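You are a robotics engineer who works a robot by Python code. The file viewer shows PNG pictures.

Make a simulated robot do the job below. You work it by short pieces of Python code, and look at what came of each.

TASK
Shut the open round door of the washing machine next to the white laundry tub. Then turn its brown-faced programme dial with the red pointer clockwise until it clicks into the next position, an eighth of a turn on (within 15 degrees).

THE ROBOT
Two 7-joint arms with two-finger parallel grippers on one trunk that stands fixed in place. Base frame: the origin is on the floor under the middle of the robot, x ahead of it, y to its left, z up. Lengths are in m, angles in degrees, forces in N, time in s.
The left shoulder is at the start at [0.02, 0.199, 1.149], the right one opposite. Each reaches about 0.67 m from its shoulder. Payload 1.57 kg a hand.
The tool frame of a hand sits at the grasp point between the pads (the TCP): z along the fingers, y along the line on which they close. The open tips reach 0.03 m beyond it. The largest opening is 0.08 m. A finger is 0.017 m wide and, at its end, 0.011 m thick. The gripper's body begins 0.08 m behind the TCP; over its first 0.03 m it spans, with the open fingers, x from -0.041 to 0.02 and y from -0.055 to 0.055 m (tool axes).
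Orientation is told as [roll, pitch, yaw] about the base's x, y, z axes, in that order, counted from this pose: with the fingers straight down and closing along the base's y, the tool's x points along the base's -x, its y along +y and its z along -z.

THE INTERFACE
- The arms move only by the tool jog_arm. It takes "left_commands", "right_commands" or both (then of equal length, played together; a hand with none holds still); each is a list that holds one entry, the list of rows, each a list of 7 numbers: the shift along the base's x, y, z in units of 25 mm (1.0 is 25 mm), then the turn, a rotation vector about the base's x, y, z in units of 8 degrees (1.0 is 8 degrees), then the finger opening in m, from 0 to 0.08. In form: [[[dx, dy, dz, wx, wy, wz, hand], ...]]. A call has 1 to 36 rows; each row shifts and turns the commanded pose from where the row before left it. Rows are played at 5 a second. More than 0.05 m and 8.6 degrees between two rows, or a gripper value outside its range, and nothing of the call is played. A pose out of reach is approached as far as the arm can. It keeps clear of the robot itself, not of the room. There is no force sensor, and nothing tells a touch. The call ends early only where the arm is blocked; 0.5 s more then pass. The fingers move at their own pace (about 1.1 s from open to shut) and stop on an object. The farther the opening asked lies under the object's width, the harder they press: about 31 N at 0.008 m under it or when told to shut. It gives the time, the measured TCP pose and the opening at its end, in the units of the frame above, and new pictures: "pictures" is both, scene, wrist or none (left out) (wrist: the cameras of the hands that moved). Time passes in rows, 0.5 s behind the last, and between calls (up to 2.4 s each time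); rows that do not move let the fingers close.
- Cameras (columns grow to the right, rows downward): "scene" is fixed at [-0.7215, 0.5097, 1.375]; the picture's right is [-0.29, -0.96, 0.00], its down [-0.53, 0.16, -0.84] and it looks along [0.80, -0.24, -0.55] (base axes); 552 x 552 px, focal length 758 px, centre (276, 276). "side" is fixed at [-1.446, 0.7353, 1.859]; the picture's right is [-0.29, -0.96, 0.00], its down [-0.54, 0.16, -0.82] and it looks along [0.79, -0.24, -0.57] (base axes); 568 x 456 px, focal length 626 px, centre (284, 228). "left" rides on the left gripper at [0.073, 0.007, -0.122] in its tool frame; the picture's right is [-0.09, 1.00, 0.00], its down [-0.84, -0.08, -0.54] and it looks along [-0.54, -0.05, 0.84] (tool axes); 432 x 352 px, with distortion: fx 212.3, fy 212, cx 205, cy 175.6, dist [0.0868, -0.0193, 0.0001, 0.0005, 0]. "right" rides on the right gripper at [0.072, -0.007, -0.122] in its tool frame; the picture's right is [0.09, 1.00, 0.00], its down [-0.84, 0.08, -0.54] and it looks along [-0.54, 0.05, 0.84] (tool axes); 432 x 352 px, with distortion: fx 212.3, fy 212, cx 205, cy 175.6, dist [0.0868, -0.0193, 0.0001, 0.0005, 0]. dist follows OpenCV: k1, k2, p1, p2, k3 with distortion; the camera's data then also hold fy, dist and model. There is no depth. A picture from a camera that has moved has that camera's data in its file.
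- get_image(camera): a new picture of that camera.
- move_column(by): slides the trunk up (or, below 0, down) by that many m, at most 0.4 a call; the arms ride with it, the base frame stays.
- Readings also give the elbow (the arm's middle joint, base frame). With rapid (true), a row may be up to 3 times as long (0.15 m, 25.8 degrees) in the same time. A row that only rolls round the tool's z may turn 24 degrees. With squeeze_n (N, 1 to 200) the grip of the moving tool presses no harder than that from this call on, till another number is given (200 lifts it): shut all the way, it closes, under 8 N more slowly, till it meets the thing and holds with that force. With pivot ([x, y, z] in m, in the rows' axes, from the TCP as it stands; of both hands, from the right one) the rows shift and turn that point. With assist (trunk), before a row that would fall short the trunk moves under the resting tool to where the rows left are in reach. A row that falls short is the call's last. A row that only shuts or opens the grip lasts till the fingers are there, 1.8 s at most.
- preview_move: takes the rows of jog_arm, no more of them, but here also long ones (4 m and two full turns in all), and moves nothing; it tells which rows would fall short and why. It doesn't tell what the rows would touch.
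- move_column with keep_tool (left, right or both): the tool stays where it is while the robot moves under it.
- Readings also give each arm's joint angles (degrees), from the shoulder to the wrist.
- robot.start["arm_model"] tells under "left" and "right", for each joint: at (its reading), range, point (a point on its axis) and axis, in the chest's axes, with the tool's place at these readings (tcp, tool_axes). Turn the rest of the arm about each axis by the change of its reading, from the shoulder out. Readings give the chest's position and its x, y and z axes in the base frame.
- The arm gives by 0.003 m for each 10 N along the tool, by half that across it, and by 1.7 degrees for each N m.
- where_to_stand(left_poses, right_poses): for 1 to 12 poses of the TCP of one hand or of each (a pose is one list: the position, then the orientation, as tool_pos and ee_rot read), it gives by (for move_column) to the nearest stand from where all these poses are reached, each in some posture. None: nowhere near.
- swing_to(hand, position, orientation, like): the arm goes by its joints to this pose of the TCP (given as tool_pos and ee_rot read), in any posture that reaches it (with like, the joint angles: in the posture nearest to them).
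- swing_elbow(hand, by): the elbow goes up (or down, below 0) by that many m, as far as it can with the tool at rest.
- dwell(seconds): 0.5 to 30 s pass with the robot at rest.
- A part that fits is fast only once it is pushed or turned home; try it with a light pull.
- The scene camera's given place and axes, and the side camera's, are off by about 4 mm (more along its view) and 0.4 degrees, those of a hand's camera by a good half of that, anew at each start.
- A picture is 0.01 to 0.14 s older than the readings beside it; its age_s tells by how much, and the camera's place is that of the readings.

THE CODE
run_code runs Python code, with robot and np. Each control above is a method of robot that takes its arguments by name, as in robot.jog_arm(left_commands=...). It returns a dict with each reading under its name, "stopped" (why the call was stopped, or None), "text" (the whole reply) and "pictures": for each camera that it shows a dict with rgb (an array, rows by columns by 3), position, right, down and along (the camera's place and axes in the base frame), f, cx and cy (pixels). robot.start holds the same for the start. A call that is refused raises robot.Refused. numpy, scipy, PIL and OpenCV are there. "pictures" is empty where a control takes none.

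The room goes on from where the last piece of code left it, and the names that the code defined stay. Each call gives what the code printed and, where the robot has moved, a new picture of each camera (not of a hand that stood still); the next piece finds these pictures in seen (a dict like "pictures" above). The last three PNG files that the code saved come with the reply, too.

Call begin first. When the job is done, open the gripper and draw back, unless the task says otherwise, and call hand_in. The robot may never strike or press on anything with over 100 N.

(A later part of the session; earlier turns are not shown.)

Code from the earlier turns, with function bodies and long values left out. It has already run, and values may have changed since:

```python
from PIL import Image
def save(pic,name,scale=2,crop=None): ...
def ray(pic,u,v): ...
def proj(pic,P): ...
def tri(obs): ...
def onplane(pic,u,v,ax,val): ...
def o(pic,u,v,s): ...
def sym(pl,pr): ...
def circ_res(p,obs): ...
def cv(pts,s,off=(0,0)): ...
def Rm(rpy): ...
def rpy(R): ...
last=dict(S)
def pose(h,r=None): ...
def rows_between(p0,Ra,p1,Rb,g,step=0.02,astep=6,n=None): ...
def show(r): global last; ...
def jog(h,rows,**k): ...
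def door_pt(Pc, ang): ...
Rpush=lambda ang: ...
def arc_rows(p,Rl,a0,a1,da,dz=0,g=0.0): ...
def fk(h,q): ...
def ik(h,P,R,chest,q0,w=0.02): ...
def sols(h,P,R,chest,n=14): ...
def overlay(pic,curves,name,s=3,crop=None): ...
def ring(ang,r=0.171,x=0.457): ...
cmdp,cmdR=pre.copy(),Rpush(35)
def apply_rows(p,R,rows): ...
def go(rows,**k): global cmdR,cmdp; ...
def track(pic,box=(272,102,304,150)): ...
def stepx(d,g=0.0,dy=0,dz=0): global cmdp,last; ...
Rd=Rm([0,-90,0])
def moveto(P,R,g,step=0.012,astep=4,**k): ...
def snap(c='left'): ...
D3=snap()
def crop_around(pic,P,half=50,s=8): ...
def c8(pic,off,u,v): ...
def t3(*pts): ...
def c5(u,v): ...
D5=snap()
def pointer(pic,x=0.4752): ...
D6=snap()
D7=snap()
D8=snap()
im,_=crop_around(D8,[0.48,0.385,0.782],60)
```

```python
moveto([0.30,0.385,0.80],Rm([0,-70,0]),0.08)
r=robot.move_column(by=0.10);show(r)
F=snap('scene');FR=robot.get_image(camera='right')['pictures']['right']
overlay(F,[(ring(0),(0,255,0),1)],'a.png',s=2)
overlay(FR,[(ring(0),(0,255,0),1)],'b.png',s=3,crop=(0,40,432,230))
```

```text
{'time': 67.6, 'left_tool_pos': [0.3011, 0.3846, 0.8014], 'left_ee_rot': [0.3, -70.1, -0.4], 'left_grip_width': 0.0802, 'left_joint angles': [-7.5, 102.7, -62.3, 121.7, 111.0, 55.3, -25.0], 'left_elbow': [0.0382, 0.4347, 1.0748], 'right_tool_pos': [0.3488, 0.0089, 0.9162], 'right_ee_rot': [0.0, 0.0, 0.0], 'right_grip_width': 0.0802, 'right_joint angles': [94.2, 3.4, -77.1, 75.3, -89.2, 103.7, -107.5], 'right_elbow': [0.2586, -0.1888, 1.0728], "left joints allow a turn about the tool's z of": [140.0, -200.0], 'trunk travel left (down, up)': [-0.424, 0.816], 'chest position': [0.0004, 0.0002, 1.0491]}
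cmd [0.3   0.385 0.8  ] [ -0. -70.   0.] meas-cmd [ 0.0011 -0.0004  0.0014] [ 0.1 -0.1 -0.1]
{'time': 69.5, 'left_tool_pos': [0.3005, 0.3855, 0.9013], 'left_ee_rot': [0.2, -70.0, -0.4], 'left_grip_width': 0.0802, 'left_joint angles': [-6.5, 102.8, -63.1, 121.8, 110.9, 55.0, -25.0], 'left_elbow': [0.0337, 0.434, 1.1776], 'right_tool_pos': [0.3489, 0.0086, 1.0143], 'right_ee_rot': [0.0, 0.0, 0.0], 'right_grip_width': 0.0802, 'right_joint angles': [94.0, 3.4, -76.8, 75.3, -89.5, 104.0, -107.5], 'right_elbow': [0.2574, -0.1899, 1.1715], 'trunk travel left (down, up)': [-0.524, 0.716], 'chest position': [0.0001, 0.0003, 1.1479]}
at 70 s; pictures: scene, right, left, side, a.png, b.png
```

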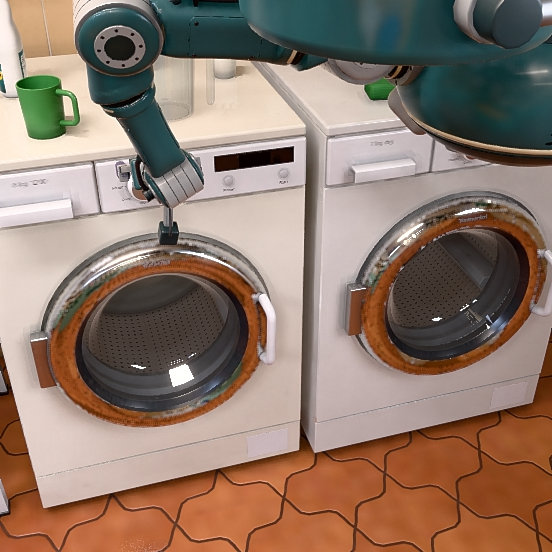

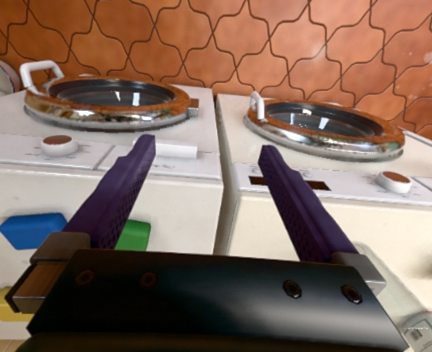

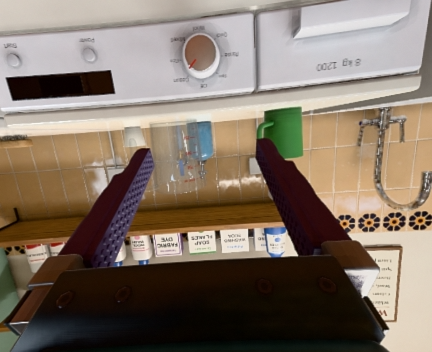

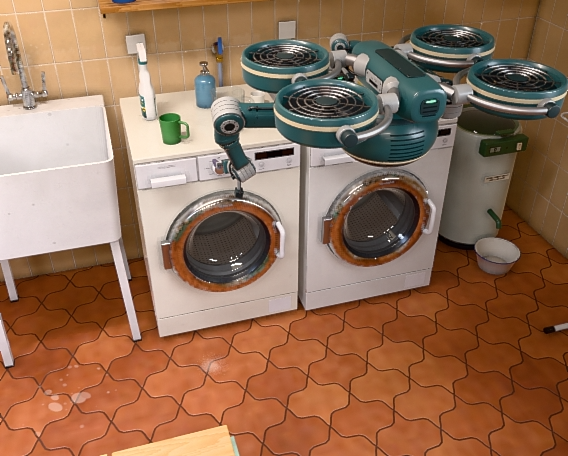

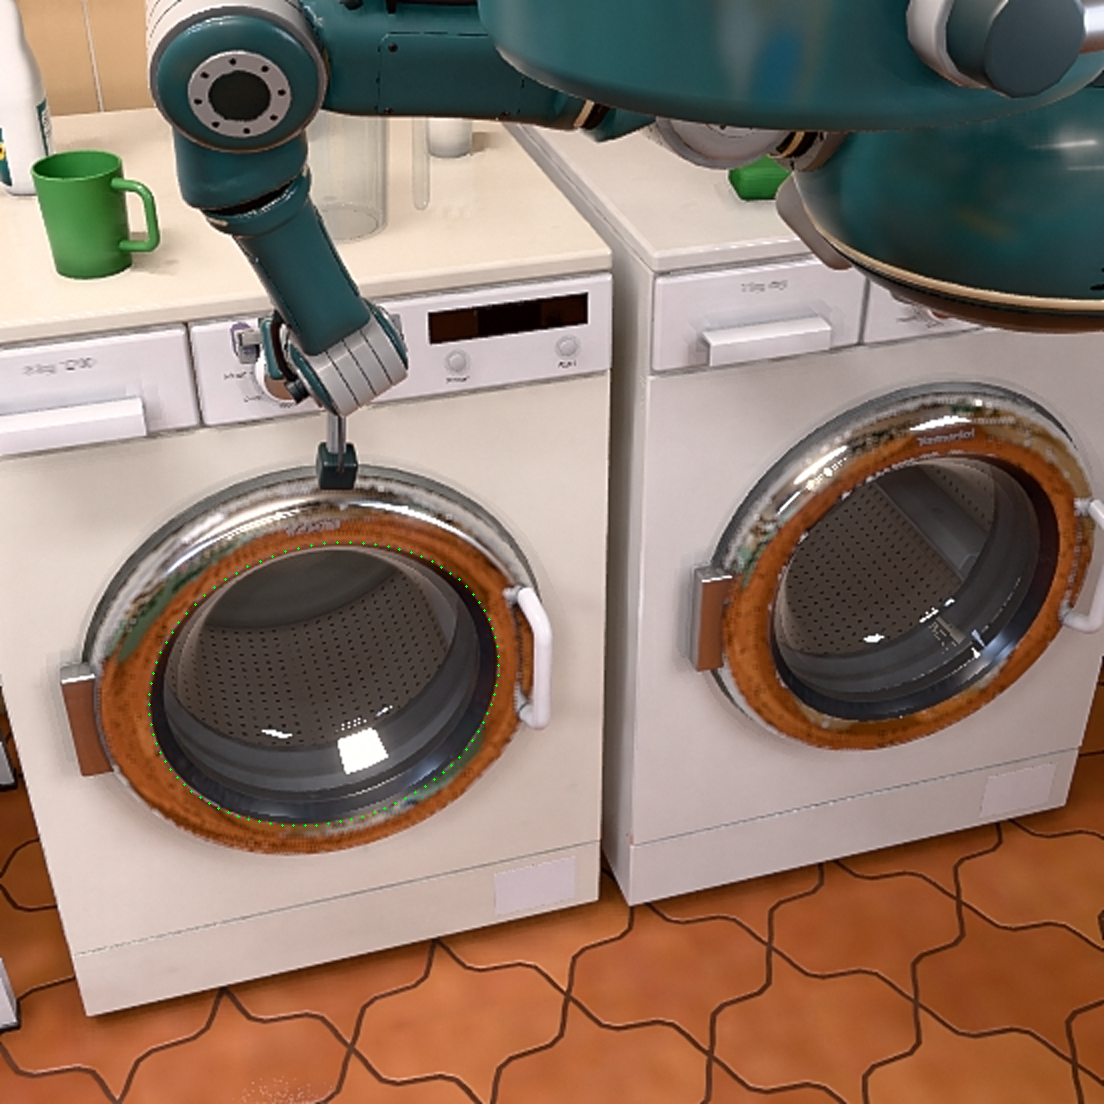

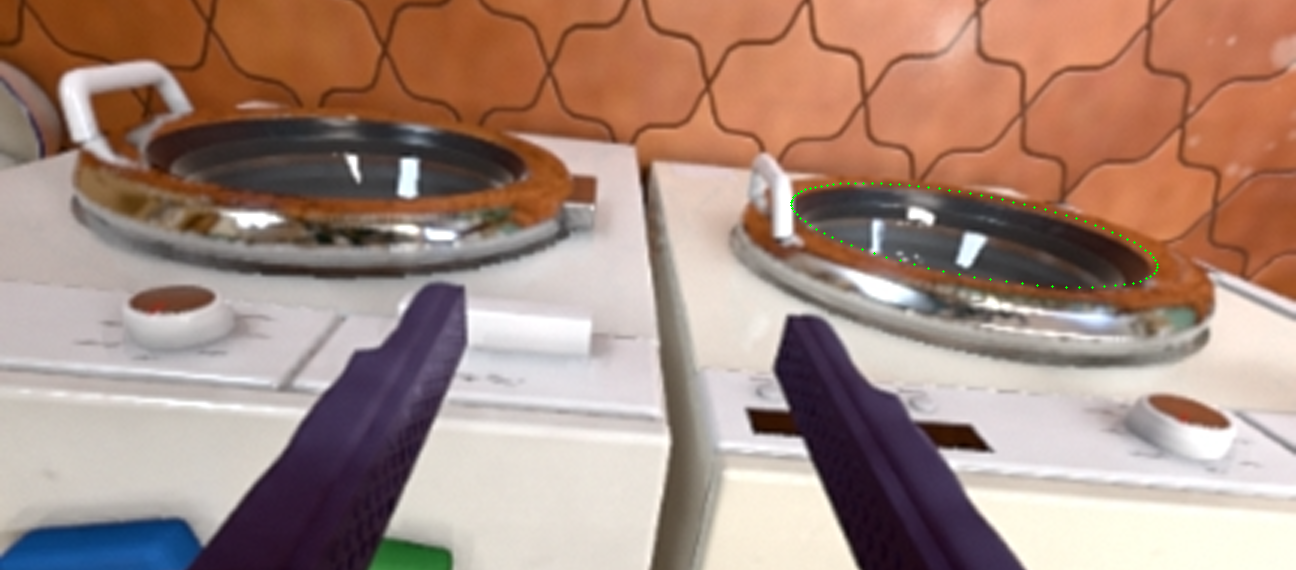

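Request:
hand_in()

```text
Handed in.
```

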